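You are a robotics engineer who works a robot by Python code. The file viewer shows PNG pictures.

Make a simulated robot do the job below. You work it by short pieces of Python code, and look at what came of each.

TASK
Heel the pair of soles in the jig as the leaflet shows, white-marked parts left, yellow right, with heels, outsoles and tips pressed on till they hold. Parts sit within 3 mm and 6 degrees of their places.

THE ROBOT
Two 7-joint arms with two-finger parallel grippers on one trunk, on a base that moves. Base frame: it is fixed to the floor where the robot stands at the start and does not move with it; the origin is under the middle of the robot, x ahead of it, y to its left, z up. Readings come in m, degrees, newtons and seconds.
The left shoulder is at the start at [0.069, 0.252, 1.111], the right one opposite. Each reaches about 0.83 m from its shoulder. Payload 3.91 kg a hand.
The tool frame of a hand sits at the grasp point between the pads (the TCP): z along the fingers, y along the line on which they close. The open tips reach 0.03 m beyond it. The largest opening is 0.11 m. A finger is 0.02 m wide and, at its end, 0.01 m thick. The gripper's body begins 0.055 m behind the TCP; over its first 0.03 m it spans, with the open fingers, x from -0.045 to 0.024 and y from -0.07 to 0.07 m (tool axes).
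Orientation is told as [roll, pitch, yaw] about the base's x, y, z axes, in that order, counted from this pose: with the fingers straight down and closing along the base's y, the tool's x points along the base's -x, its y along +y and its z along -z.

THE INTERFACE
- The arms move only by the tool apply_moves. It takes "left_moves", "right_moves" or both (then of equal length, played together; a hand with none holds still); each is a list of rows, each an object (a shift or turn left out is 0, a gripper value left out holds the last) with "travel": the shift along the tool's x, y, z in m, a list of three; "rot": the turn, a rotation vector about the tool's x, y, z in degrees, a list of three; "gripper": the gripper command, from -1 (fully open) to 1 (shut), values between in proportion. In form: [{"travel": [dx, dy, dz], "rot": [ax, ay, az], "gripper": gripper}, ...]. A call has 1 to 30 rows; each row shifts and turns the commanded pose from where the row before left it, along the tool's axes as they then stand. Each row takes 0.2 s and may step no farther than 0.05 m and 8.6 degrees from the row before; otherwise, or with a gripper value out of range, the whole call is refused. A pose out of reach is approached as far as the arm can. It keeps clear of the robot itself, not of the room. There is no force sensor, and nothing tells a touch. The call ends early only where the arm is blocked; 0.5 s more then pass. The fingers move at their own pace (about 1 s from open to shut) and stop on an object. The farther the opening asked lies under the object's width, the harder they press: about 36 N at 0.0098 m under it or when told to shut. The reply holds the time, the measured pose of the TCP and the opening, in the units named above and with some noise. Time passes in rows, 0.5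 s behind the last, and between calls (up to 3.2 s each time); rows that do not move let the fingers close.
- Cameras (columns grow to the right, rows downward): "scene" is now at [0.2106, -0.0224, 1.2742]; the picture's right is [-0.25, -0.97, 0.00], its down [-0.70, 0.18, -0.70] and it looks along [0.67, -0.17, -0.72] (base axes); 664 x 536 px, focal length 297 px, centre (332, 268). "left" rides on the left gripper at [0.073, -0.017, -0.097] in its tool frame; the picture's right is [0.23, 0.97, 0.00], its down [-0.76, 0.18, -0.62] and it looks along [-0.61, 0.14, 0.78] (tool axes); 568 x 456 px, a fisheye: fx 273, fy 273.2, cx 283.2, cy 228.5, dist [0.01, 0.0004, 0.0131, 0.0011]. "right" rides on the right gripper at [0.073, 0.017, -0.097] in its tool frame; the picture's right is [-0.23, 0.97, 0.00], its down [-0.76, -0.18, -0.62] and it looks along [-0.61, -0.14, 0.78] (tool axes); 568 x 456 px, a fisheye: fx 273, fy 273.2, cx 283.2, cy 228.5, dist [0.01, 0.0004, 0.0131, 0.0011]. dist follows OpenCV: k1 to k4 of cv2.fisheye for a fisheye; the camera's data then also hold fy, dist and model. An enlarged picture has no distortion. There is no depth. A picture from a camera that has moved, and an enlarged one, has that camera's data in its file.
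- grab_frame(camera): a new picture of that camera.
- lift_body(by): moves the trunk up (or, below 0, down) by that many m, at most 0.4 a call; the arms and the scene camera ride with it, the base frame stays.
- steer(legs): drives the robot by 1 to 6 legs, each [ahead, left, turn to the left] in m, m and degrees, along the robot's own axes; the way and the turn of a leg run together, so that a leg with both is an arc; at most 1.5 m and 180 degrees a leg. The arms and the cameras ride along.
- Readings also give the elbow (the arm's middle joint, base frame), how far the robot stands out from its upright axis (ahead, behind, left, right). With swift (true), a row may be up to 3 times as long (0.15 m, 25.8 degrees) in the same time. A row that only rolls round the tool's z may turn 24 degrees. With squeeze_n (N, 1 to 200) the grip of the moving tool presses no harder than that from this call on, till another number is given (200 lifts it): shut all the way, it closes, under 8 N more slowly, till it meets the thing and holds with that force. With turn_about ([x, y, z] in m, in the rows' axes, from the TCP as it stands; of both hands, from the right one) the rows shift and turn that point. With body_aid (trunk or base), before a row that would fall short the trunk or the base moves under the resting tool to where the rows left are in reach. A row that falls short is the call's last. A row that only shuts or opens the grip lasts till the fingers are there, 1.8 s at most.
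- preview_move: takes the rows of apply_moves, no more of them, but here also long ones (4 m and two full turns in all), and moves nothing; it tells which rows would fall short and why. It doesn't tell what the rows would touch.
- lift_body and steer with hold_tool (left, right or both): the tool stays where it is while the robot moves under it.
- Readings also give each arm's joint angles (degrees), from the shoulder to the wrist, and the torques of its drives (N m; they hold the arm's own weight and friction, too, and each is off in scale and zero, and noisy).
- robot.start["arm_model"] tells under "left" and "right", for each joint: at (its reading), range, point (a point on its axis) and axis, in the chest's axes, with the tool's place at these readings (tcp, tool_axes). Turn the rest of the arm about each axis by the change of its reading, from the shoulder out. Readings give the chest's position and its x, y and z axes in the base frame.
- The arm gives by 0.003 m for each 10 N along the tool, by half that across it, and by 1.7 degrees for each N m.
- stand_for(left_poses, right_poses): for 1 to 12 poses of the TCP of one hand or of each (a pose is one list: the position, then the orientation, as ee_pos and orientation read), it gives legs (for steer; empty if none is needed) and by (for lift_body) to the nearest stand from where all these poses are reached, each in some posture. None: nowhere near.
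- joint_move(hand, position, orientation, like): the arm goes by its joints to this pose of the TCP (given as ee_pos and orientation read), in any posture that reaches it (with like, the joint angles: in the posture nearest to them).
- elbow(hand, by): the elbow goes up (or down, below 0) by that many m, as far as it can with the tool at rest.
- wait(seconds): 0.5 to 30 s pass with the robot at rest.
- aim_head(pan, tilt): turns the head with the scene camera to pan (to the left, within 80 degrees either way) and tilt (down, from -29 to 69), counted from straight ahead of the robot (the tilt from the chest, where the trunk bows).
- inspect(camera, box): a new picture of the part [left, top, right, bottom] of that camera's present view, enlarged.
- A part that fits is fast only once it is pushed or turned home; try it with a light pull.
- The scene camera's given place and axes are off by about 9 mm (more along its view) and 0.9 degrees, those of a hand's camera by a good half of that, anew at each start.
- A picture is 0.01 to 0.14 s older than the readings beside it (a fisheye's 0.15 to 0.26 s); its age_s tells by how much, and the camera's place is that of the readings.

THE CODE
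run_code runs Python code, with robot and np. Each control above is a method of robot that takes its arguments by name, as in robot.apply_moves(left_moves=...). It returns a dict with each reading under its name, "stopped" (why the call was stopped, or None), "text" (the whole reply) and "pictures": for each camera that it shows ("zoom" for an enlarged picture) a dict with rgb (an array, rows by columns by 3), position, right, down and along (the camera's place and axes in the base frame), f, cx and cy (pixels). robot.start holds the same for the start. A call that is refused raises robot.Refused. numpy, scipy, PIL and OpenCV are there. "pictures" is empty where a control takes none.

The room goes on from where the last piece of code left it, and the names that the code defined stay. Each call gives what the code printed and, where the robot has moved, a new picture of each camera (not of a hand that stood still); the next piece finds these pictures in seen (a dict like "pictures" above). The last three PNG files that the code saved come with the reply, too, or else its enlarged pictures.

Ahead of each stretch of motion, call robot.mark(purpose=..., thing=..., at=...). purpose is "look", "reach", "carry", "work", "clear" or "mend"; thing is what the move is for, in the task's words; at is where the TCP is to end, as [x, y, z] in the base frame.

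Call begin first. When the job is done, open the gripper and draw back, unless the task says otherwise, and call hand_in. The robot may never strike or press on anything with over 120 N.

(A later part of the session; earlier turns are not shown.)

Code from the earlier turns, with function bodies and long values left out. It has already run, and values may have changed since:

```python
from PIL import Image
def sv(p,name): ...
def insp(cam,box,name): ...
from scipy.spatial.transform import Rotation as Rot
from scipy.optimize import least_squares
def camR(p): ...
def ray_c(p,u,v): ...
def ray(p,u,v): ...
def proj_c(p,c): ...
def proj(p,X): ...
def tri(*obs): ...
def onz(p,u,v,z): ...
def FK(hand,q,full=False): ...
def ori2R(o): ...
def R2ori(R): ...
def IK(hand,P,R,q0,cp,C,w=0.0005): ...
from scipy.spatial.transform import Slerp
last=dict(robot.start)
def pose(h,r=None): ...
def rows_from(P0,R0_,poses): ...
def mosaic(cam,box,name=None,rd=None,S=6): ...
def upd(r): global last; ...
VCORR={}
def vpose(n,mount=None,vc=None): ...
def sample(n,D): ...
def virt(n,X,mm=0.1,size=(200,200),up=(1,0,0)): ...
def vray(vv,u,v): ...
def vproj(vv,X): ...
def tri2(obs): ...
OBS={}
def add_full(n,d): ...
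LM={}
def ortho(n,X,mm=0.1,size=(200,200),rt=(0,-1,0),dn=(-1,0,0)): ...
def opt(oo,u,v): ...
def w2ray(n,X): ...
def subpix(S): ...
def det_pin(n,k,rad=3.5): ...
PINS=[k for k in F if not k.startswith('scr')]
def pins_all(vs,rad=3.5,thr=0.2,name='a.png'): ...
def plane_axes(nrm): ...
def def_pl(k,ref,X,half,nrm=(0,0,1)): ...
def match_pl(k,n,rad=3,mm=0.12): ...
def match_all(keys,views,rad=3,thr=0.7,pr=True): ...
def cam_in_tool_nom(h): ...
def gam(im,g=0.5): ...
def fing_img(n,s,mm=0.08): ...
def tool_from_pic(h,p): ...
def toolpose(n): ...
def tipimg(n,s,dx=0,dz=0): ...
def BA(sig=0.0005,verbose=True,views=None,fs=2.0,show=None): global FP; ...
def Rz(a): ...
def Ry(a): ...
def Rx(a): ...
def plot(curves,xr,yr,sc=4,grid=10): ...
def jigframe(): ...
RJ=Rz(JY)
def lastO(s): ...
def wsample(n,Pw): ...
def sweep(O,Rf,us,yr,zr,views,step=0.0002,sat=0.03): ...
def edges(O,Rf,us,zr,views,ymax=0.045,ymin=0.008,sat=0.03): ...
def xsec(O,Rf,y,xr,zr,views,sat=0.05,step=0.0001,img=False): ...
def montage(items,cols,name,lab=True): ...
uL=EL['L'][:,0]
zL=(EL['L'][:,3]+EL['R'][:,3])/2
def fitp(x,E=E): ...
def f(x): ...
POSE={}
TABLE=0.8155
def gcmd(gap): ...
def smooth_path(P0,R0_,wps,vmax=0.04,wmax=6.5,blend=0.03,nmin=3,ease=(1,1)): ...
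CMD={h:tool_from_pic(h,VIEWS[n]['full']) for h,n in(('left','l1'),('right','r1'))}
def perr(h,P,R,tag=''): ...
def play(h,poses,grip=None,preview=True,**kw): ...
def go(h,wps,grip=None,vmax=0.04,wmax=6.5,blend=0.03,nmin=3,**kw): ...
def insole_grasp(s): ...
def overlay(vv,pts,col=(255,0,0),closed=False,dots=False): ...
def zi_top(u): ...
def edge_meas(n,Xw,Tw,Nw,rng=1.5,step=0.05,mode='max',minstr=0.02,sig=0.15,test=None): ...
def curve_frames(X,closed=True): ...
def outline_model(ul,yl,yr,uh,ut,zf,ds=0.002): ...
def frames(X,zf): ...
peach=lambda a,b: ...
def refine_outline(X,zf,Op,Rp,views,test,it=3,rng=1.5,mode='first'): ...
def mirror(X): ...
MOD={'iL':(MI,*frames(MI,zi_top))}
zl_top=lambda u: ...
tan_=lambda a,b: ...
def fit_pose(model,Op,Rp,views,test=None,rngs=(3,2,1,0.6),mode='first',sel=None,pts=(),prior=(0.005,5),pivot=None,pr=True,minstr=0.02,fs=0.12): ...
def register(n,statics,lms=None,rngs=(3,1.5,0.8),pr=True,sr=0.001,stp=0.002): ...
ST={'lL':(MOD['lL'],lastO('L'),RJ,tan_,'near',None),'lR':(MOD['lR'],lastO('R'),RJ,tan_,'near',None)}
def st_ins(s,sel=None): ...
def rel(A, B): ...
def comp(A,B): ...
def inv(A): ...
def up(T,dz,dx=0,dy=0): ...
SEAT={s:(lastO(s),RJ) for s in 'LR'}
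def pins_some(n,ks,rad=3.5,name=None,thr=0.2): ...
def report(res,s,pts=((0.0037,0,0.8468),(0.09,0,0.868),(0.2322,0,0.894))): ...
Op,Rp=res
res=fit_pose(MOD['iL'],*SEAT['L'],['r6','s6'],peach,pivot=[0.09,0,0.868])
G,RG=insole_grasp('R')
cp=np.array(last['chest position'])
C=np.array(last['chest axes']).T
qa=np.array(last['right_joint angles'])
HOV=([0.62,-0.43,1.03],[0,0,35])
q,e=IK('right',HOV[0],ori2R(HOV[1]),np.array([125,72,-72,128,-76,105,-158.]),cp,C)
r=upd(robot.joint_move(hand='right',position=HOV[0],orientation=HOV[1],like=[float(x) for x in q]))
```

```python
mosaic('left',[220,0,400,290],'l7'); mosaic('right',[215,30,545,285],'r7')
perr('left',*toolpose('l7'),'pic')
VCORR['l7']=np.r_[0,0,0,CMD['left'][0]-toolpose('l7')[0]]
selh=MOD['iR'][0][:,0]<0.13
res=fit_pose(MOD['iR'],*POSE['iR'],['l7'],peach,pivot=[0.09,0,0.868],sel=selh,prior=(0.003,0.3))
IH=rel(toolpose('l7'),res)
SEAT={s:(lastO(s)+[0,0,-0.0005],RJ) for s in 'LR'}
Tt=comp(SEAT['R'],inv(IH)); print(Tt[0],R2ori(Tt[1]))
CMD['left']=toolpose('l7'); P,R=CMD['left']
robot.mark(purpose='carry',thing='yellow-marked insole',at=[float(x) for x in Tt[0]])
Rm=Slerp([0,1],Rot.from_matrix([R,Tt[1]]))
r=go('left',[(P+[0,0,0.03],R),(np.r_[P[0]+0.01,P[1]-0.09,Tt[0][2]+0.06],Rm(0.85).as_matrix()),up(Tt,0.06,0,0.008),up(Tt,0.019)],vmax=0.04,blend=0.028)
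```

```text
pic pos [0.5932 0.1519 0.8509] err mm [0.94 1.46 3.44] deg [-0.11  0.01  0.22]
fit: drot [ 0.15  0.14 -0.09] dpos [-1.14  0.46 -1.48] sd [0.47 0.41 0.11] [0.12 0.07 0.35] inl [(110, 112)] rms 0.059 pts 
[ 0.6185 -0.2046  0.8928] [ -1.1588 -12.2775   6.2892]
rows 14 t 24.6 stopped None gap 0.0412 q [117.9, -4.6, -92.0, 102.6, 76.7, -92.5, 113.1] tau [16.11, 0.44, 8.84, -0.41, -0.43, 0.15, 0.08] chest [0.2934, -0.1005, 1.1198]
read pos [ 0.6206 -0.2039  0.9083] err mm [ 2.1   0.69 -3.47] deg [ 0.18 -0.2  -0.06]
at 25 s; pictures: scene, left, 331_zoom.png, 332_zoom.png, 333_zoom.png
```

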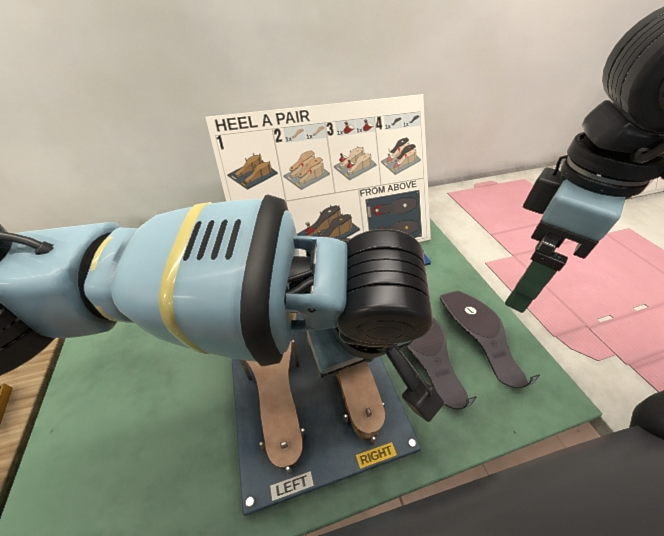

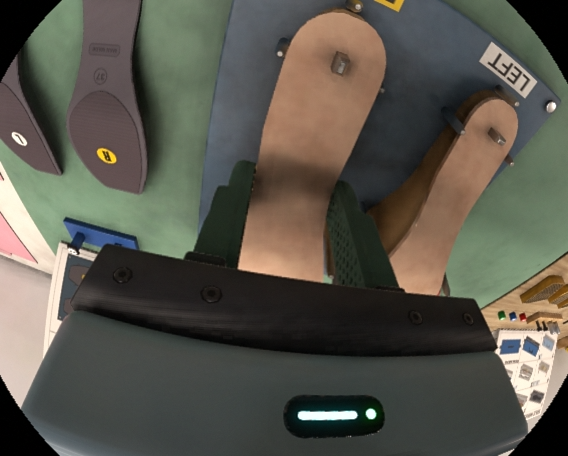

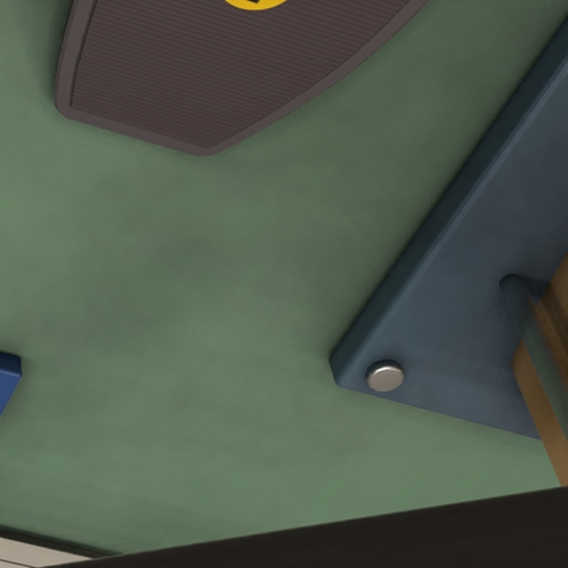

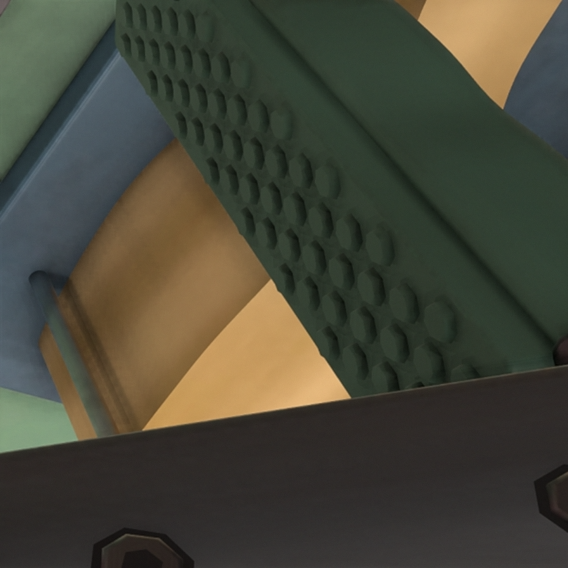

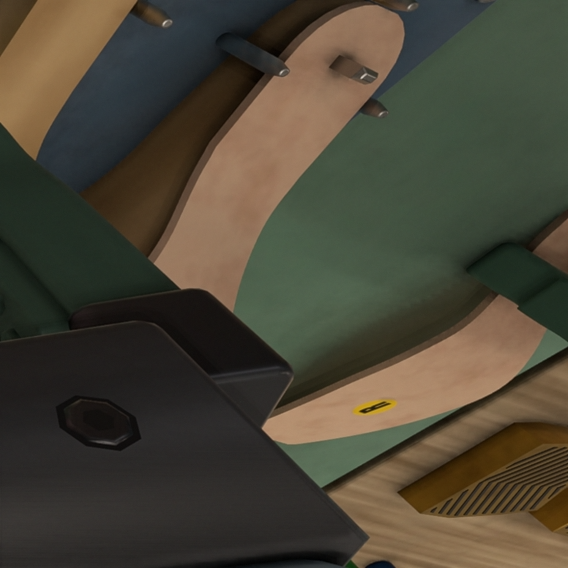

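```python
mosaic('left',[70,0,545,290],'l8'); mosaic('right',[350,90,545,270],'r8'); mosaic('scene',[245,345,425,505],'s8')
perr('left',*toolpose('l8'),'pic')
pins_some('l8',['Rheel','Rh_r','Lh_r','Lh_l'],name='b.png',rad=4); match_all(['labL','oR','oR37','oRmm'],['l8'],rad=5)
register('l8',[st_ins('L')])
pins_some('r8',['Lheel','Lh_r','Lh_l','Rh_r','Rheel']); match_all(['labL','labR'],['r8']); register('r8',[st_ins('L',MOD['iL'][0][:,0]<0.09)])
pins_some('s8',['Lheel','Lh_r','Lh_l','Rh_r','Rheel','Rh_l']); match_all(['labL','labR'],['s8']); register('s8',[st_ins('L',MOD['iL'][0][:,0]<0.11)])
perr('left',*toolpose('l8'),'true')
g=comp(toolpose('l8'),IH)
res1=fit_pose(MOD['iR'],*g,['l8'],peach,pivot=[0.09,0,0.868]);report(res1,'R')
res=fit_pose(MOD['iR'],*g,['l8','r8','s8'],peach,pivot=[0.09,0,0.868]);report(res,'R')
its=[]
for n in('r8','s8'):
    vv=virt(n,[0.62,-0.2,0.88],0.35,(400,650)); Op,Rp=res
    its.append((overlay(vv,MOD['iR'][0][::2]@Rp.T+Op,dots=True),n))
montage(its,2,'a.png')
```

```text
pic pos [ 0.6186 -0.2055  0.9094] err mm [ 0.14 -0.93 -2.39] deg [ 0.19 -0.17  0.06]
labL  l8:0.98
oR  l8:0.85
oR37  l8:0.90
oRmm  l8:0.85
reg l8 [0.279 0.322 0.002] [ 1.44 -0.85 -1.51] sd [0.13 0.17 0.09] inl [(130, 133)] rms 0.058 lm {'Rheel': 0.39, 'Rh_r': 0.26, 'Lh_l': 0.09, 'labL': 0.15, 'oR': 0.01, 'oR37': 0.01, 'oRmm': 0.03}
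labL  r8:0.00
labR  r8:0.00
reg r8 [-0.001  0.013 -0.008] [ 1.27 -1.77 -1.69] sd [0.3  0.82 0.69] inl [(88, 88)] rms 0.076 lm {'Lh_r': 3.11}
labL  s8:0.98
labR  s8:0.98
reg s8 [-0.001 -0.002  0.002] [ 0.62 -0.51 -0.73] sd [0.18 0.18 0.28] inl [(119, 119)] rms 0.078 lm {'Lheel': 0.02, 'Lh_r': 0.32, 'Lh_l': 0.12, 'Rh_r': 0.23, 'Rheel': 0.03, 'Rh_l': 0.4, 'labL': 0.08, 'labR': 0.07}
true pos [ 0.6196 -0.206   0.9075] err mm [ 1.13 -1.39 -4.29] deg [0.47 0.15 0.06]
fit: drot [0.2  0.11 0.21] dpos [0.05 0.01 0.03] sd [0.63 0.52 0.21] [0.19 0.1  0.39] inl [(114, 116)] rms 0.063 pts 
rot [0.68 0.24 0.26] offs [array([ 0.98, -1.36, 15.08]), array([ 1.07, -1.21, 14.73]), array([ 1.17, -0.86, 14.14])]
fit: drot [-0.67 -0.42 -0.34] dpos [-0.15 -0.07  1.08] sd [0.12 0.08 0.06] [0.05 0.04 0.08] inl [(104, 113), (106, 106), (66, 87)] rms 0.143 pts 
rot [-0.21 -0.26 -0.28] offs [array([ 0.96, -0.94, 15.39]), array([ 0.86, -1.28, 15.78]), array([ 0.74, -1.88, 16.43])]
at 25 s; pictures: b.png, a.png
```

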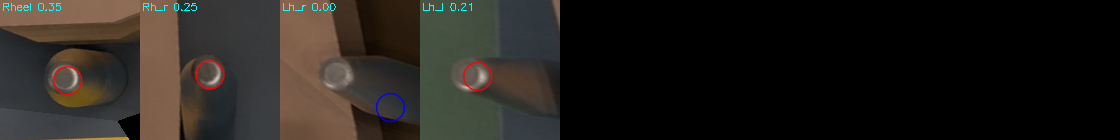

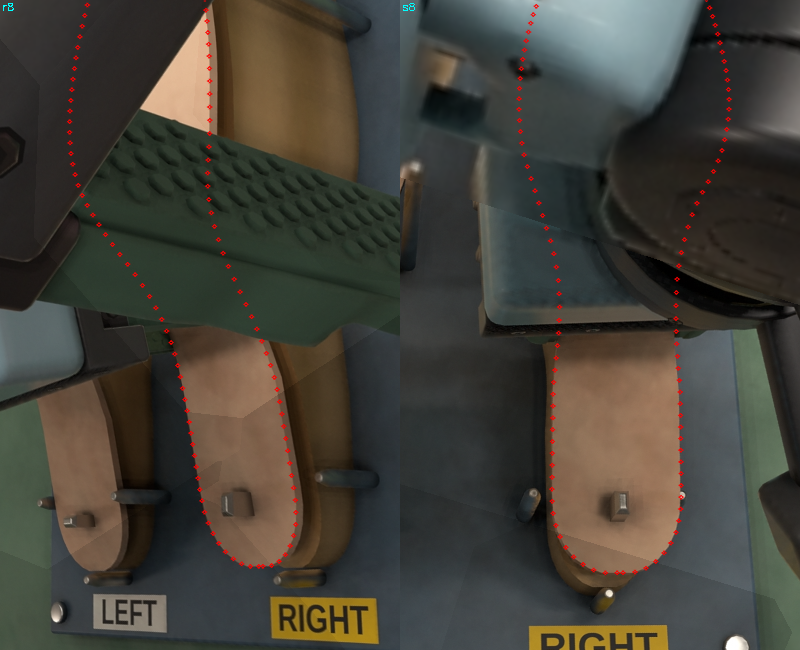

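```python
for k in PINS: OBS.pop((k,'r8'),None)
VCORR['r8']=np.zeros(6)
match_all(['labL','labR','oR','oL','oR37','oL37','oRmm','oLmm','tR','tL'],['r7'],rad=7)
register('r7',[]); 
pins_some('r7',['Lheel','Lh_r','Lh_l','Rh_r','Rheel','Rh_l'],name='b.png',rad=2); register('r7',[st_ins('L',MOD['iL'][0][:,0]<0.09),(*ST['lR'][:5],MOD['lR'][0][:,0]<0.08)],sr=0.002)
match_all(['labL','labR','oR','oL','oR37','oL37','oRmm','oLmm','tR','tL'],['r8'],rad=7)
register('r8',[]); 
pins_some('r8',['Lheel','Lh_r','Lh_l','Rh_r','Rheel'],rad=2); register('r8',[st_ins('L',MOD['iL'][0][:,0]<0.07)],sr=0.002)
register('l8',[st_ins('L')],sr=0.002)
g=comp(toolpose('l8'),IH)
res=fit_pose(MOD['iR'],*g,['l8','r8','s8'],peach,pivot=[0.09,0,0.868]);report(res,'R')
perr('left',*toolpose('l8'),'true')
```

```text
labL  r7:0.96
labR  r7:0.98
oR  r7:0.93
oL  r7:0.92
oR37  r7:0.93
oL37  r7:0.93
oRmm  r7:0.83
oLmm  r7:0.85
tR  r7:0.95
tL  r7:0.93
reg r7 [ 0.01   0.236 -0.013] [ 2.46 -2.55 -0.83] sd [0.4  0.2  0.24] inl [] rms None lm {'labL': 0.18, 'labR': 0.02, 'oR': 0.05, 'oL': 0.07, 'oR37': 0.05, 'oL37': 0.1, 'oRmm': 0.13, 'oLmm': 0.11, 'tR': 0.11, 'tL': 0.09}
reg r7 [ 0.15   0.102 -0.001] [ 1.83 -3.26 -1.6 ] sd [0.28 0.13 0.21] inl [(97, 97), (85, 85)] rms 0.09 lm {'labL': 0.13, 'labR': 0.11, 'oR': 0.01, 'oL': 0.08, 'oR37': 0.06, 'oL37': 0.13, 'oRmm': 0.03, 'oLmm': 0.11, 'tR': 0.02, 'tL': 0.13, 'Lheel': 0.19, 'Lh_r': 0.44, 'Rh_r': 0.28, 'Rheel': 0.13, 'Rh_l': 0.19}
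labL  r8:0.96
labR  r8:0.98
oR  r8:0.66
oL  r8:0.80
oR37  r8:0.93
oL37  r8:0.66
oRmm  r8:0.84
oLmm  r8:0.64
tR  r8:0.55
tL  r8:0.52
reg r8 [ 0.009  0.003 -0.028] [ 1.13 -2.78 -0.87] sd [0.23 0.24 0.37] inl [] rms None lm {'labL': 0.1, 'labR': 0.04, 'oL': 0.33, 'oR37': 0.02, 'oRmm': 0.08}
reg r8 [ 0.01   0.164 -0.021] [ 2.03 -2.65 -1.07] sd [0.6  0.21 0.35] inl [(77, 77)] rms 0.078 lm {'labL': 0.07, 'labR': 0.05, 'oL': 0.13, 'oR37': 0.04, 'oRmm': 0.1, 'Lheel': 0.2, 'Lh_r': 0.28, 'Lh_l': 0.1, 'Rh_r': 1.02, 'Rheel': 0.08}
reg l8 [0.279 0.323 0.003] [ 1.45 -0.85 -1.51] sd [0.14 0.18 0.09] inl [(129, 133)] rms 0.058 lm {'Rheel': 0.39, 'Rh_r': 0.26, 'Lh_l': 0.09, 'labL': 0.15, 'oR': 0.01, 'oR37': 0.01, 'oRmm': 0.03}
fit: drot [-0.56 -0.24 -0.23] dpos [-0.05 -0.02  0.68] sd [0.13 0.08 0.06] [0.05 0.04 0.08] inl [(109, 114), (105, 106), (73, 88)] rms 0.137 pts 
rot [-0.1  -0.08 -0.18] offs [array([ 1.  , -1.  , 15.26]), array([ 0.97, -1.24, 15.38]), array([ 0.93, -1.63, 15.58])]
true pos [ 0.6196 -0.206   0.9075] err mm [ 1.13 -1.4  -4.29] deg [0.47 0.16 0.06]
at 25 s; pictures: b.png
```

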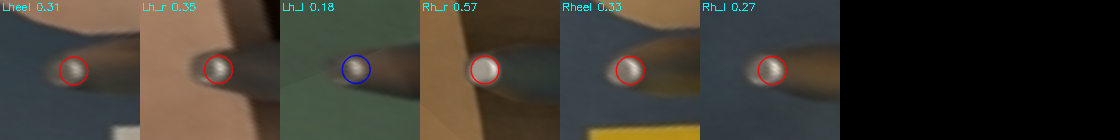

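```python
def tiny(): Image.fromarray(np.zeros((4,4,3),np.uint8)).save('t.png')
CMD['left']=toolpose('l8'); IH=rel(toolpose('l8'),res); Tt=up(comp(SEAT['R'],inv(IH)),0,0.0002)
r=play('left',[up(Tt,0.0145),up(Tt,0.011),up(Tt,0.007),up(Tt,0.003),up(Tt,-0.0003)])
mosaic('left',[70,0,545,290],'l9'); mosaic('right',[440,90,545,200],'r9')
VCORR['r9']=VCORR['r8'].copy()
match_all(['labL','labR'],['r9'],rad=5); register('r9',[st_ins('L',MOD['iL'][0][:,0]<0.06)],sr=0.002)
match_all(['labL','oR','oR37','oRmm'],['l9'],rad=5); register('l9',[st_ins('L')],sr=0.002)
perr('left',*toolpose('l9'),'true')
res=fit_pose(MOD['iR'],*comp(toolpose('l9'),IH),['l9','r9'],peach,pivot=[0.09,0,0.868]);report(res,'R')
sv(virt('r9',[0.57,-0.2,0.86],0.2,(500,500)),'a.png')
```

```text
rows 5 t 25.8 stopped None gap 0.0412 q [117.1, -4.3, -93.9, 103.0, 75.6, -91.0, 113.7] tau [14.36, -0.56, 7.38, -0.99, -0.24, 0.12, 0.05] chest [0.2934, -0.1005, 1.1197]
read pos [ 0.6185 -0.2022  0.8941] err mm [-0.36  2.63  2.29] deg [-0.38 -0.44 -0.29]
labL  r9:0.97
labR  r9:0.98
reg r9 [-0.005  0.037 -0.035] [ 1.22 -2.46 -1.15] sd [1.21 0.58 0.65] inl [(67, 67)] rms 0.074 lm {'labL': 0.16, 'labR': 0.07}
labL  l9:0.98
oR  l9:0.92
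oR37  l9:0.95
oRmm  l9:0.91
reg l9 [0.109 0.001 0.04 ] [ 0.58 -2.28  0.1 ] sd [0.1  0.21 0.08] inl [(120, 122)] rms 0.059 lm {'labL': 0.17, 'oR': 0.02, 'oR37': 0.03, 'oRmm': 0.01}
true pos [ 0.619  -0.2039  0.8943] err mm [0.17 0.93 2.46] deg [-0.19 -0.54 -0.22]
fit: drot [0.09 0.42 0.26] dpos [ 0.13 -0.05 -0.02] sd [0.15 0.12 0.08] [0.06 0.05 0.13] inl [(114, 118), (102, 107)] rms 0.128 pts 
rot [-0.1  -0.12  0.04] offs [array([0.8 , 0.67, 2.  ]), array([0.75, 0.77, 2.17]), array([0.7 , 0.92, 2.46])]
at 26 s; pictures: scene, left, a.png
```

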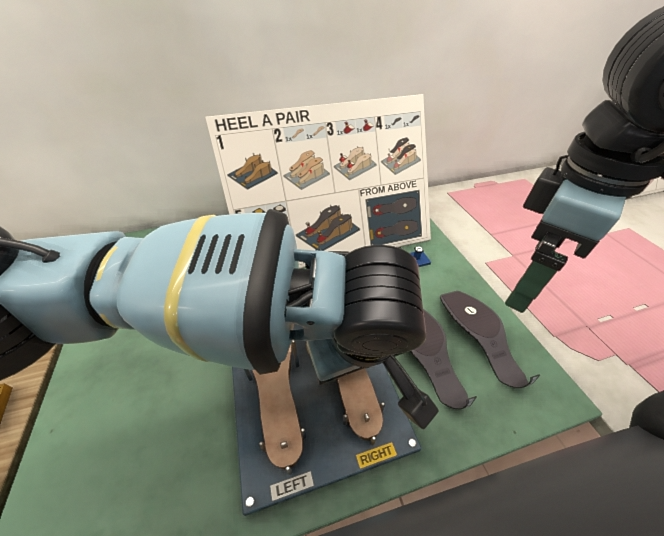

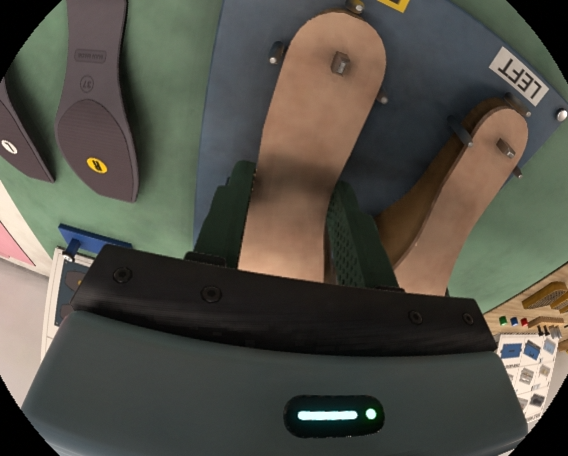

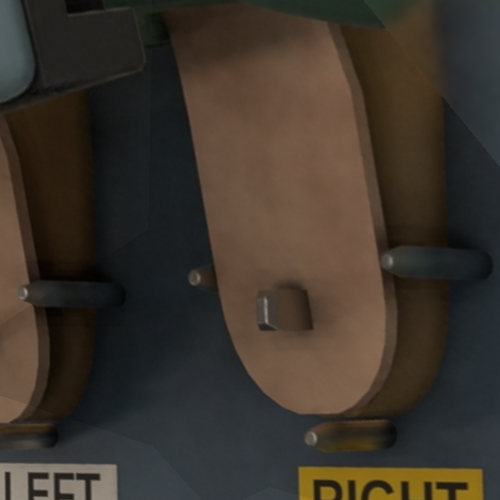

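```python
HC={'R':np.array([0.783,0.068,0.85]),'L':np.array([0.905,0.085,0.85])}
HV={}
its=[]
for s in 'RL':
    for n in('s1','l1','r1'):
        HV[s,n]=virt(n,HC[s],0.2,(420,480)); its.append((gam(HV[s,n]['rgb'],0.8),s+n))
montage(its,3,'a.png')
```

```text
at 26 s; pictures: a.png
```

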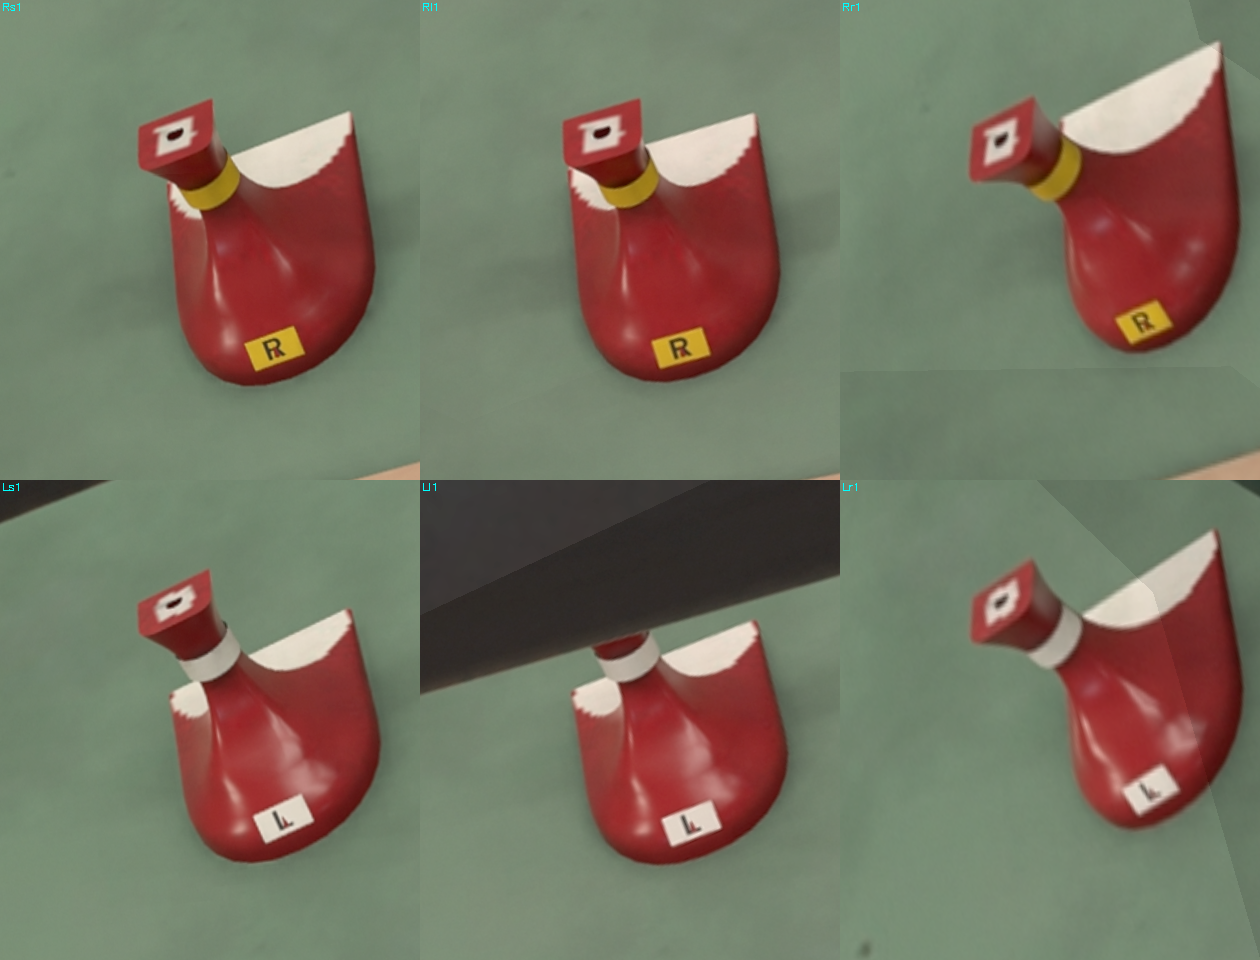

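```python
HP={'R':{'hole':[(175,134),(601,132),(1001,140)],'tFR':[(212,99),(641,99),(1033,96)],'tFL':[(139,128),(563,121),(977,131)],'tNL':[(139,166),(564,165),(969,182)],'tNR':[(214,140),(643,146),(1031,151)],
 'bFR':[(350,112),(755,113),(1220,42)],'bFL':[(168,185),(568,168),(1061,121)],
 'lTL':[(244,341),(651,338),(1116,316)],'lTR':[(295,326),(703,327),(1157,300)],'lBR':[(305,355),(711,356),(1173,326)],'lBL':[(255,371),(659,368),(1132,344)]},
'L':{'hole':[(174,603),None,(1001,602)],'tFR':[(209,570),None,(1032,559)],'tFL':[(138,603),None,(977,597)],'tNL':[(139,634),None,(971,642)],'tNR':[(212,603),None,(1031,606)],
 'bFR':[(349,609),(755,621),(1215,529)],'bFL':[(169,693),(570,693),None],
 'lTL':[(253,814),(661,814),(1122,787)],'lTR':[(303,794),(713,800),(1163,765)],'lBR':[(314,823),(721,830),(1180,793)],'lBL':[(265,843),(670,846),(1139,815)]}}
HX={}
for s in 'RL':
    for k,uvs in HP[s].items():
        ob=[(n,vray(HV[s,n],uv[0]%420,uv[1]%480)) for n,uv in zip(('s1','l1','r1'),uvs) if uv]
        X,e=tri2(ob); HX[s,k]=X
    for k in HP[s]:
        print(s,k,HX[s,k],((HX[s,k]-np.r_[HX[s,'hole'][:2],TABLE])@RJ*1000).round(1))
```

```text
R hole [0.8008 0.0694 0.8634] [ 0.   0.  47.9]
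R tFR [0.8082 0.0616 0.8623] [ 7.  -8.1 46.8]
R tFL [0.8068 0.0784 0.8612] [ 6.2  8.7 45.7]
R tNL [0.7932 0.0763 0.8654] [-7.4  7.1 49.9]
R tNR [0.795  0.0602 0.8646] [-6.2 -9.  49.1]
R bFR [0.8347 0.0507 0.8154] [ 33.1 -20.   -0.1]
R bFL [0.8301 0.0952 0.8146] [30.2 24.7 -0.9]
R lTL [0.7756 0.0724 0.8242] [-25.1   3.8   8.7]
R lTR [0.7757 0.0608 0.8248] [-25.4  -7.7   9.3]
R lBR [0.7715 0.0608 0.8199] [-29.6  -7.6   4.4]
R lBL [0.7709 0.0721 0.8195] [-29.9   3.8   4. ]
L hole [0.9276 0.0866 0.8629] [ 0.   0.  47.4]
L tFR [0.9356 0.0796 0.8613] [ 7.7 -7.3 45.8]
L tFL [0.935  0.0965 0.8598] [ 7.7  9.6 44.3]
L tNL [0.9206 0.0937 0.8643] [-6.8  7.3 48.8]
L tNR [0.9218 0.0772 0.8643] [-6.1 -9.2 48.8]
L bFR [0.962  0.0692 0.8148] [ 33.8 -18.6  -0.7]
L bFL [0.9558 0.1134 0.8146] [29.2 25.7 -0.9]
L lTL [0.902  0.0883 0.8243] [-25.5   2.6   8.8]
L lTR [0.9024 0.0768 0.8246] [-25.6  -8.8   9.1]
L lBR [0.8982 0.0769 0.8196] [-29.7  -8.7   4.1]
L lBL [0.8976 0.0881 0.8194] [-29.9   2.6   3.9]
at 26 s; pictures: none, as the robot has not moved
```

```python
T=up(CMD['left'],0,-0.0005,-0.0007)
robot.mark(purpose='clear',thing='yellow-marked insole',at=[float(x) for x in T[0]+[0,0,0.06]])
r=play('left',[T,T],grip={1:gcmd(0.06)})
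GH=np.r_[HX['R','hole'][:2]+[-0.002,0],0.87]; RH=ori2R([0,0,5.5])
robot.mark(purpose='reach',thing='yellow-marked heel',at=[float(x) for x in GH])
P,R=CMD['left']
ps=smooth_path(P,R,[(P+[-0.006,0,0.085],R),(GH+[-0.015,-0.015,0.10],RH),(GH+[0,0,0.04],RH)],vmax=0.045,blend=0.035)
r=play('left',ps,grip={6:gcmd(0.042)})
```

```text
rows 2 t 26.5 stopped None gap 0.0602 q [117.0, -4.4, -94.0, 102.9, 75.5, -91.0, 113.7] tau [15.83, 0.27, 8.86, -0.33, -0.42, 0.14, 0.1] chest [0.2924, -0.0994, 1.1196]
read pos [ 0.6189 -0.2026  0.8923] err mm [0.52 2.95 0.49] deg [-0.29 -0.43 -0.27]
rows 13 t 29.6 stopped None gap 0.0428 q [114.0, 33.6, -84.7, 90.4, 85.6, -92.3, 61.7] tau [19.72, 0.84, 8.73, -0.02, -0.23, 0.19, 0.08] chest [0.2933, -0.1001, 1.1203]
read pos [0.7991 0.0725 0.9096] err mm [ 0.25  3.05 -0.4 ] deg [-0.06 -0.41 -0.3 ]
at 30 s; pictures: scene, left
```

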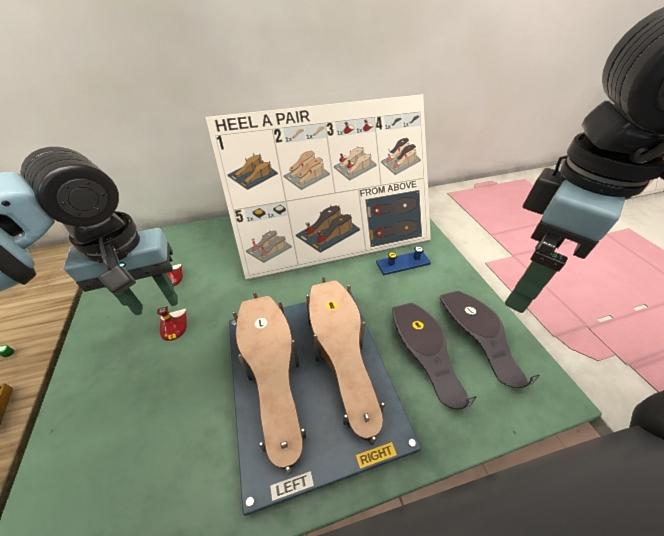

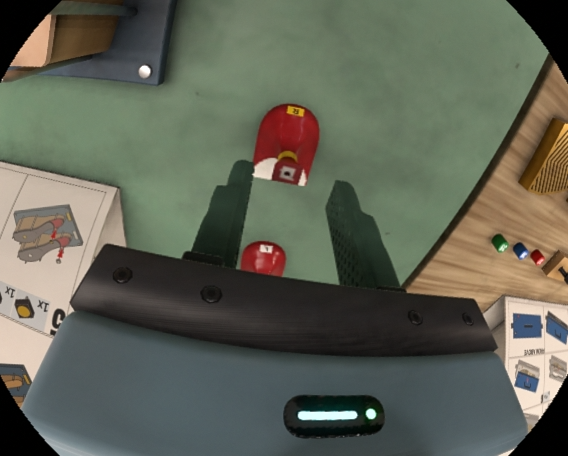

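```python
mosaic('left',[120,40,420,285],'l10'); mosaic('scene',[130,245,425,515],'s10'); mosaic('right',[350,90,545,270],'r10')
pins_some('s10',PINS); match_all(['labL','labR'],['s10'],pr=False); register('s10',[])
VCORR['r10']=VCORR['r8'].copy(); match_all(['labL','labR','oR37','oR'],['r10'],rad=5); register('r10',[st_ins('L',MOD['iL'][0][:,0]<0.08)],sr=0.002)
res=fit_pose(MOD['iR'],*SEAT['R'],['s10','r10'],peach,pivot=[0.09,0,0.868],prior=(0.002,0.3)); report(res,'R'); POSE['iR']=res
res=fit_pose(MOD['iL'],*SEAT['L'],['s10','r10'],peach,pivot=[0.09,0,0.868],prior=(0.002,0.3)); report(res,'L')
perr('left',*toolpose('l10'),'pic')
HV['R','l10']=virt('l10',[0.799,0.069,0.84],0.1,(620,760)); HV['L','l10']=virt('l10',[0.92,0.085,0.83],0.15,(500,760))
montage([(gam(HV[s,'l10']['rgb'],0.8),s) for s in 'RL'],2,'a.png')
```

```text
reg s10 [-0.001 -0.005 -0.006] [ 0.49 -0.42 -0.53] sd [0.19 0.18 0.18] inl [] rms None lm {'Lheel': 0.01, 'Rheel': 0.1, 'Lh_l': 0.04, 'Lh_r': 0.1, 'Rh_l': 0.06, 'Rh_r': 0.04, 'Lm_l': 0.1, 'Lm_r': 0.08, 'Rm_l': 0.08, 'Rm_r': 0.15, 'Lf_l': 0.1, 'Lf_r': 0.06, 'Rf_l': 0.08, 'Rf_r': 0.09, 'Ltoe': 0.03, 'Rtoe': 0.09, 'labL': 0.04, 'labR': 0.05}
labL  r10:0.96
labR  r10:0.98
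oR37  r10:0.94
oR  r10:0.67
reg r10 [-0.024  0.056 -0.043] [ 1.36 -2.57 -0.73] sd [0.6  0.26 0.55] inl [(87, 87)] rms 0.068 lm {'labL': 0.16, 'labR': 0.02, 'oR37': 0.04}
fit: drot [-0.16  0.05  0.07] dpos [-0.32  0.9  -0.04] sd [0.09 0.04 0.03] [0.04 0.02 0.04] inl [(260, 266), (123, 124)] rms 0.099 pts 
rot [-0.15  0.05  0.07] offs [array([-0.31,  0.74,  0.04]), array([-0.29,  0.91, -0.04]), array([-0.26,  1.16, -0.17])]
fit: drot [-0.02  0.05  0.23] dpos [-0.43 -0.42 -0.09] sd [0.07 0.03 0.02] [0.04 0.02 0.04] inl [(265, 267), (122, 122)] rms 0.062 pts 
rot [-0.02  0.05  0.23] offs [array([-0.46, -0.76, -0.01]), array([-0.44, -0.4 , -0.09]), array([-0.42,  0.19, -0.22])]
pic pos [0.7994 0.0733 0.9103] err mm [0.5  3.8  0.29] deg [ 0.01 -0.39 -0.14]
at 30 s; pictures: a.png
```

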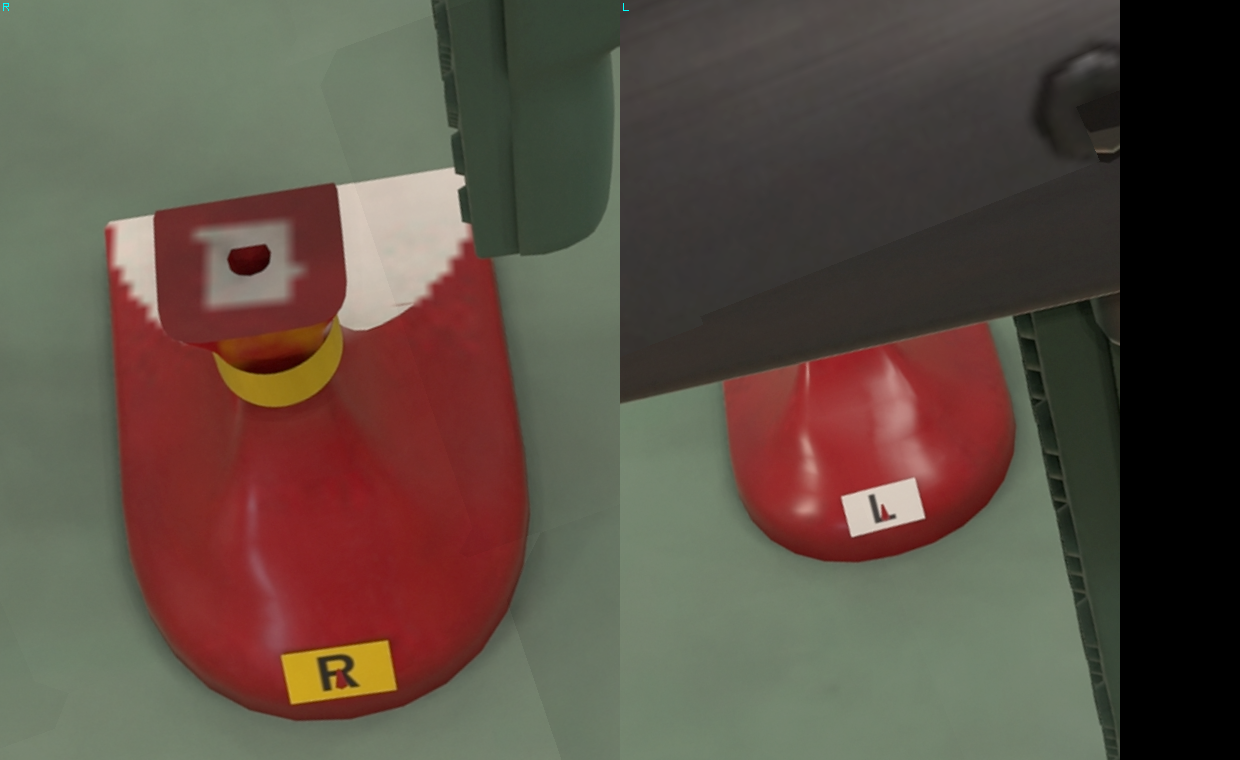

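```python
m=(uL>0.009)&(uL<0.062); pf=np.polyfit(uL[m],zL[m],1); HSL=np.degrees(np.arctan(pf[0])); print(pf,HSL)
zseat=lambda u: np.polyval(pf,u)+0.004
Xi=MOD['iL'][0]; m=Xi[:,0]<0.062
# symmetric base outline, ordered left side -> back -> right side
idx=np.r_[np.where(m&(Xi[:,1]>0))[0],np.where(m&(Xi[:,1]<=0))[0]]
idx=sorted(np.where(m)[0],key=lambda i:(i+len(Xi)//2)%len(Xi))
Xb=Xi[idx].copy(); Xb[:,2]=zseat(Xb[:,0])
def open_frames(X,upv):
    T=curve_frames(X,False); N=np.cross(T,upv); N/=np.linalg.norm(N,axis=1)[:,None]; return X,T,N
upv=Ry(-HSL)@[0,0,1]
HB=open_frames(Xb,upv)
red=lambda a,b:(a[0]>a[1]*1.35)&(b[0]<b[1]*1.25)
def heel_on_table(s,yaw):
    Rp=Rz(yaw)@Ry(HSL); back=np.r_[HX[s,'hole'][:2],TABLE]+Rz(yaw)@[-0.0335,0,0]
    return back-Rp@[0.0037,0,zseat(0.0037)],Rp
def fit_flat(model,T0,views,test,rngs=(3,1.5,0.8),mode='max'):
    """only x, y and yaw"""
    X,T,N=model; c0=T0[1]@X.mean(0)+T0[0]; x=np.zeros(3)
    def P_(x):
        R=Rz(x[2])@T0[1]; return c0+[x[0]/1000,x[1]/1000,0]-R@X.mean(0),R
    for rng in rngs:
        O,R=P_(x); I=[];NN=[];CC=[];VV=[]
        for n in views:
            off,stg,nrm,c=edge_meas(n,X@R.T+O,T@R.T,N@R.T,rng=rng,mode=mode,test=test); ok=np.isfinite(off)
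            I+=list(np.where(ok)[0]);NN+=list(nrm[ok]);CC+=list(c[ok]);VV+=[n]*ok.sum()
        NN=np.array(NN);CC=np.array(CC);VV=np.array(VV)
        f=lambda x:(((X[I]@P_(x)[1].T+P_(x)[0])*NN).sum(1)-CC)*1000
        s=least_squares(f,x,loss='cauchy',f_scale=max(0.12,rng*0.2)); x=s.x
    print('flat',x.round(2),[(n,int((VV==n).sum()),round(float(np.median(s.fun[VV==n])),2),round(float(s.fun[VV==n].std()),2)) for n in views if (VV==n).any()])
    return P_(x)
for s,y in(('R',5.9),('L',8.0)):
    POSE['h'+s]=fit_flat(HB,heel_on_table(s,y),['s1','l1','r1','s10'],red); print(s,np.degrees(np.arctan2(POSE['h'+s][1][1,0],POSE['h'+s][1][0,0])))
for k,uv in {'hole':(249,259),'tFL':(154,211),'tFR':(336,183),'bFL':(106,222),'lTL':(281,656),'lTR':(388,640),'lBR':(397,689),'lBL':(291,704)}.items():
    OBS['hR'+k,'l10']=vray(HV['R','l10'],*uv); LM['hR'+k]=HX['R',k]
for k,uv in {'lTL':(841,496),'lTR':(915,477),'lBR':(925,517),'lBL':(851,537)}.items():
    OBS['hL'+k,'l10']=vray(HV['L','l10'],uv[0]-620,uv[1]); LM['hL'+k]=HX['L',k]
for it in range(3):
    register('l10',[(HB,*POSE['hR'],red,'max',None),(HB,*POSE['hL'],red,'max',None)],rngs=(5,3,1.5,0.8) if it==0 else (0.8,),pr=it==2,sr=0.002)
    for s in 'RL':
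        for k,uvs in HP[s].items():
            ob=[(n,vray(HV[s,n],uv[0]%420,uv[1]%480)) for n,uv in zip(('s1','l1','r1'),uvs) if uv]
            if ('h'+s+k,'l10') in OBS: ob+=[('l10',OBS['h'+s+k,'l10'])]*3
            X,e=tri2(ob); LM['h'+s+k]=X
            if it==2: print(s,k,((X-POSE['h'+s][0])@POSE['h'+s][1]*1000).round(1),e[:4])
perr('left',*toolpose('l10'),'true')
its=[]
for n in('l10','s10','r1'):
    vv=virt(n,[0.799,0.069,0.835],0.14,(440,560)); vv['rgb']=gam(vv['rgb'],0.8); O,R=POSE['hR']; its.append((overlay(vv,HB[0]@R.T+O,(0,255,255),dots=True),n))
montage(its,3,'a.png')
```

```text
[0.1978 0.8418] 11.189681259412817
flat [ 2.8   0.42 -0.02] [('s1', 71, 0.01, 0.16), ('l1', 71, -0.0, 0.15), ('r1', 49, 0.15, 0.2), ('s10', 71, -0.02, 0.15)]
R 5.878157673465766
flat [ 2.44  0.34 -0.04] [('s1', 70, 0.04, 0.15), ('l1', 69, 0.01, 0.18), ('r1', 51, 0.07, 0.29), ('s10', 34, -0.02, 0.06)]
L 7.9577973050787465
reg l10 [ 0.001  0.003 -0.127] [ 0.32 -1.43 -1.69] sd [0.13 0.15 0.19] inl [(64, 67), (57, 58)] rms 0.117 lm {'hRhole': 0.02, 'hRtFL': 0.19, 'hRtFR': 0.08, 'hRbFL': 0.28, 'hRlTL': 0.27, 'hRlTR': 0.09, 'hRlBR': 0.13, 'hRlBL': 0.05, 'hLlTL': 0.23, 'hLlTR': 0.19, 'hLlBR': 0.42, 'hLlBL': 0.09}
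R hole [ 24.6  -0.1 899.4] [0.07, 0.04, 0.1, 0.02]
R tFR [ 31.6  -8.4 899.4] [0.14, 0.41, 0.27, 0.09]
R tFL [ 32.4   8.5 898.3] [0.17, 0.21, 0.87, 0.19]
R tNL [ 17.3   7.5 900.1] [0.42, 0.23, 0.31]
R tNR [ 17.6  -8.7 899.4] [0.36, 0.52, 0.17]
R bFR [ 64.9 -22.3 858.5] [0.1, 0.08, 0.03]
R bFL [ 65.9  22.7 857.4] [0.61, 0.11, 0.41, 0.28]
R lTL [  6.8   5.2 856.9] [0.16, 0.25, 0.49, 0.27]
R lTR [  7.1  -5.8 856.1] [0.2, 0.24, 0.21, 0.09]
R lBR [  4.   -5.6 850.6] [0.15, 0.19, 0.24, 0.13]
R lBL [  3.9   5.5 850.9] [0.12, 0.12, 0.18, 0.05]
L hole [ 24.9   0.  899.1] [0.05, 0.05]
L tFR [ 32.1  -8.1 898.8] [0.17, 0.17]
L tFL [ 34.    8.8 897.7] [0.18, 0.18]
L tNL [ 18.8   8.  899.2] [0.11, 0.11]
L tNR [ 17.8  -8.5 899.1] [0.01, 0.01]
L bFR [ 65.4 -22.  858. ] [0.05, 0.35, 0.4]
L bFL [ 65.4  22.6 857.9] [0.43, 0.43]
L lTL [  7.9   5.4 856. ] [0.09, 0.43, 0.21, 0.23]
L lTR [  7.5  -5.7 855.9] [0.25, 0.44, 0.19, 0.19]
L lBR [  3.7  -5.6 851. ] [0.32, 0.51, 0.45, 0.42]
L lBL [  4.1   5.5 850.9] [0.03, 0.21, 0.14, 0.09]
true pos [0.7997 0.0717 0.9086] err mm [ 0.87  2.21 -1.41] deg [ 0.01 -0.39 -0.27]
at 30 s; pictures: a.png
```

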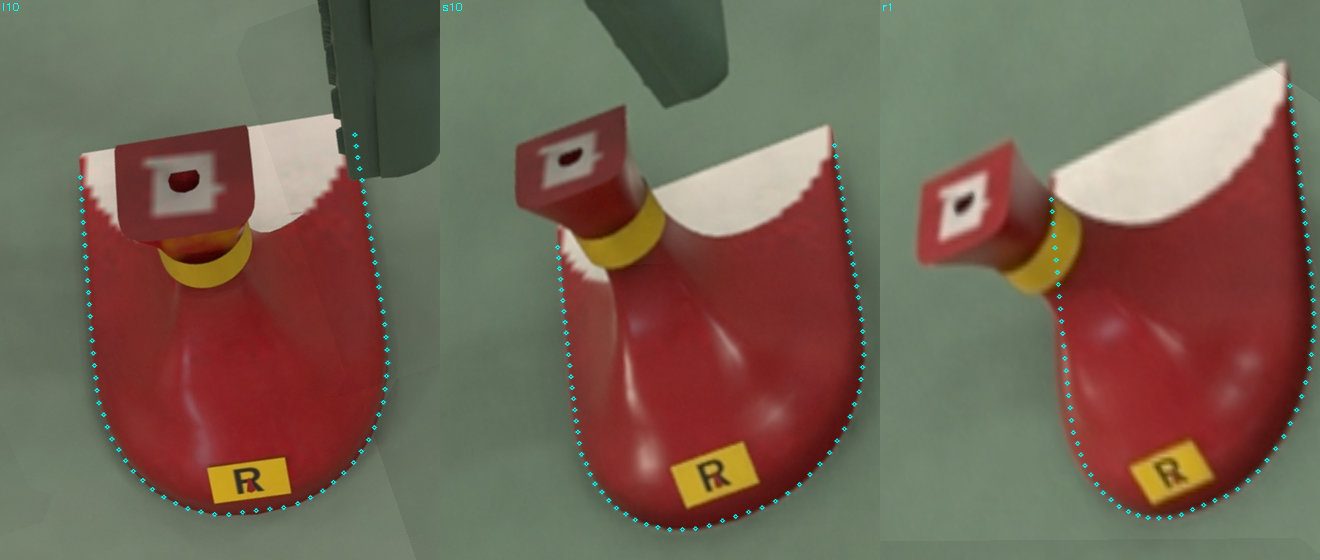

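```python
HOLE=np.array([0.0247,0,0.8993])
def heel_grasp(s):
    O,R=POSE['h'+s]; yaw=np.degrees(np.arctan2(R[1,0],R[0,0])); c=O+R@HOLE
    return c+Rz(yaw)@[0.0005,0,0.03-0.014],ori2R([0,0,yaw])
CMD['left']=toolpose('l10'); G=heel_grasp('R'); print(G[0])
r=go('left',[G],vmax=0.015)
r=play('left',[G],grip=1.0,squeeze_n=200)
mosaic('left',[120,40,420,285],'l11'); mosaic('scene',[130,270,230,350],'s11')
vv=virt('l11',G[0]+[0,0,-0.035],0.1,(620,760)); sv({'rgb':gam(vv['rgb'],0.8)},'a.png')
```

```text
[0.8015 0.0696 0.8792]
rows 4 t 30.6 stopped None gap 0.0428 q [112.0, 32.8, -86.8, 88.8, 84.5, -89.1, 61.6] tau [20.03, 0.17, 8.83, 0.24, -0.18, 0.22, 0.1] chest [0.2933, -0.1001, 1.1202]
read pos [0.8009 0.0688 0.8795] err mm [-0.6  -0.84  0.33] deg [-0.32  0.17  0.02]
rows 1 t 31.4 stopped None gap 0.0155 q [111.9, 32.8, -86.8, 88.8, 84.5, -89.1, 61.6] tau [19.54, 0.55, 8.83, -0.17, -0.13, 0.16, 0.06] chest [0.2933, -0.1001, 1.1202]
read pos [0.8009 0.0687 0.8796] err mm [-0.6  -0.94  0.43] deg [-0.32  0.17  0.02]
at 31 s; pictures: scene, left, a.png
```

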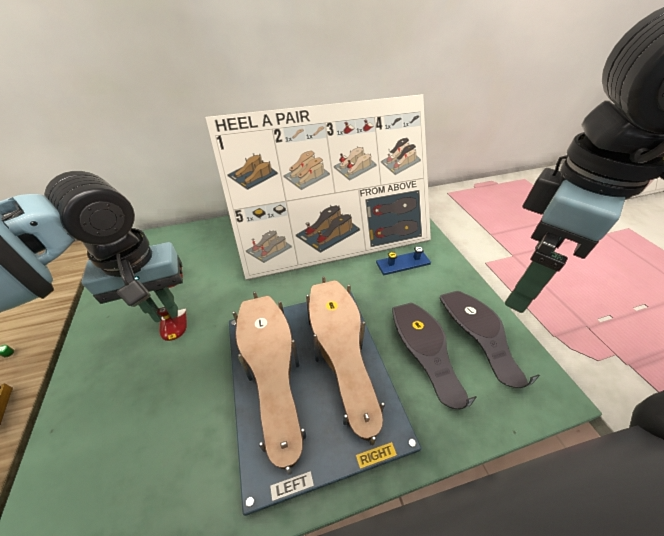

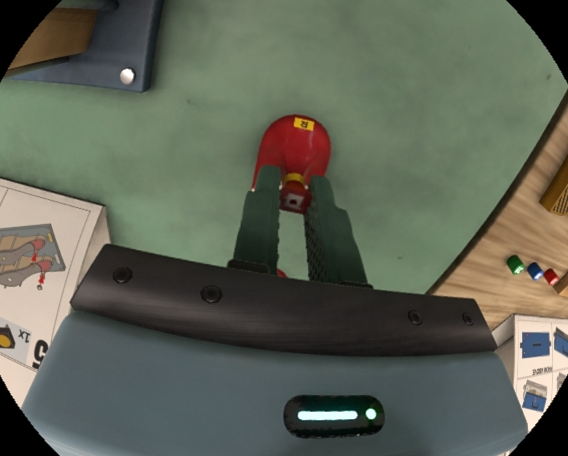

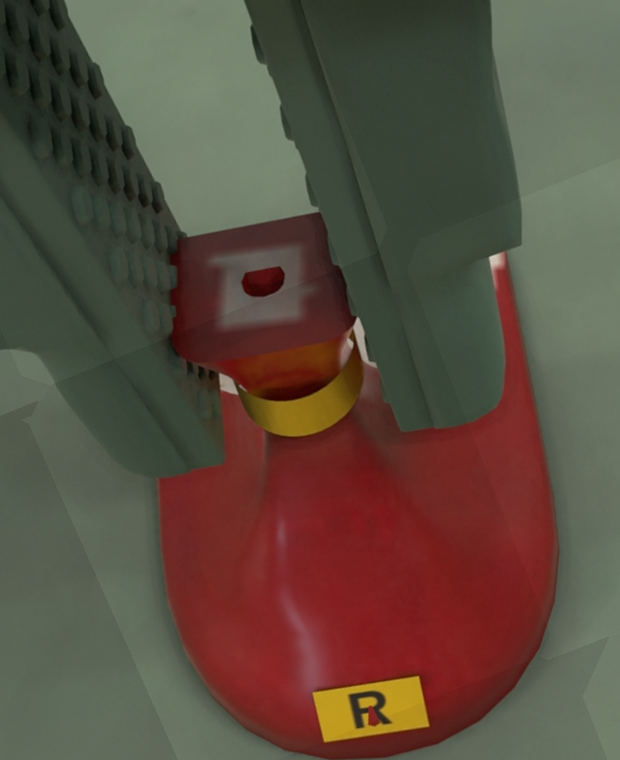

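```python
LAB={'lTL':(0.0073,0.0056,0.8564),'lTR':(0.0073,-0.0056,0.8564),'lBR':(0.0039,-0.0056,0.8508),'lBL':(0.0039,0.0056,0.8508)}
# refine label and hole model points along the rays of the close view
O,R=POSE['hR']; o,Rc=vpose('l10')
for k in list(LAB)+['hole']:
    d=Rc@OBS['hR'+k,'l10']; X=O+R@np.array(LAB.get(k,HOLE)); X=o+d*np.dot(X-o,d); print(k,((X-O)@R*1000).round(2))
    if k in LAB: LAB[k]=(X-O)@R
    else: HOLEV=(X-O)@R
pts=[('l11',vray(vv,*uv),LAB.get(k,HOLEV),2.0) for k,uv in {'hole':(263,281),'lTL':(313,691),'lTR':(419,676),'lBR':(429,727),'lBL':(324,742)}.items()]
res=fit_pose(HB,*POSE['hR'],['l11'],red,mode='max',pts=pts,pivot=[0.0247,0,0.851],rngs=(3,2,1,0.6),prior=(0.005,2))
IH=rel(toolpose('l11'),res); print('hole in tool',(IH[0]+IH[1]@HOLE)*1000)
Tt=comp(POSE['iR'],inv(IH)); print(Tt[0],R2ori(Tt[1]))
CMD['left']=toolpose('l11'); P,R=CMD['left']
robot.mark(purpose='carry',thing='yellow-marked heel',at=[float(x) for x in Tt[0]])
Rm=Slerp([0,1],Rot.from_matrix([R,Tt[1]]))
r=go('left',[(P+[0,0,0.04],R),(P+[-0.04,-0.03,0.12],Rm(0.3).as_matrix()),up(Tt,0.08,0.012,0.012),up(Tt,0.02)],vmax=0.042,blend=0.035)
tiny()
```

```text
lTL [  6.91   5.4  856.19]
lTR [  7.04  -5.69 856.27]
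lBR [  3.99  -5.69 850.84]
lBL [  3.92   5.44 850.79]
hole [ 24.7   -0.07 899.29]
fit: drot [0.7  0.26 0.1 ] dpos [-0.46  0.62  2.4 ] sd [0.15 0.3  0.15] [0.09 0.06 0.39] inl [(55, 59)] rms 0.094 pts [0.02 0.56 0.01 0.19 0.23]
hole in tool [ 0.5389  0.3476 13.9415]
[ 0.5549 -0.2066  0.9126] [ -1.2135 -11.0732   1.9587]
rows 15 t 34.8 stopped None gap 0.0155 q [123.0, -7.3, -90.0, 110.8, 83.3, -92.8, 119.8] tau [14.12, 0.49, 8.79, -1.6, -0.33, 0.13, 0.08] chest [0.2941, -0.0987, 1.116]
read pos [ 0.555  -0.2069  0.9332] err mm [ 0.09 -0.32  0.59] deg [0.2  0.18 0.18]
at 35 s; pictures: scene, left
```

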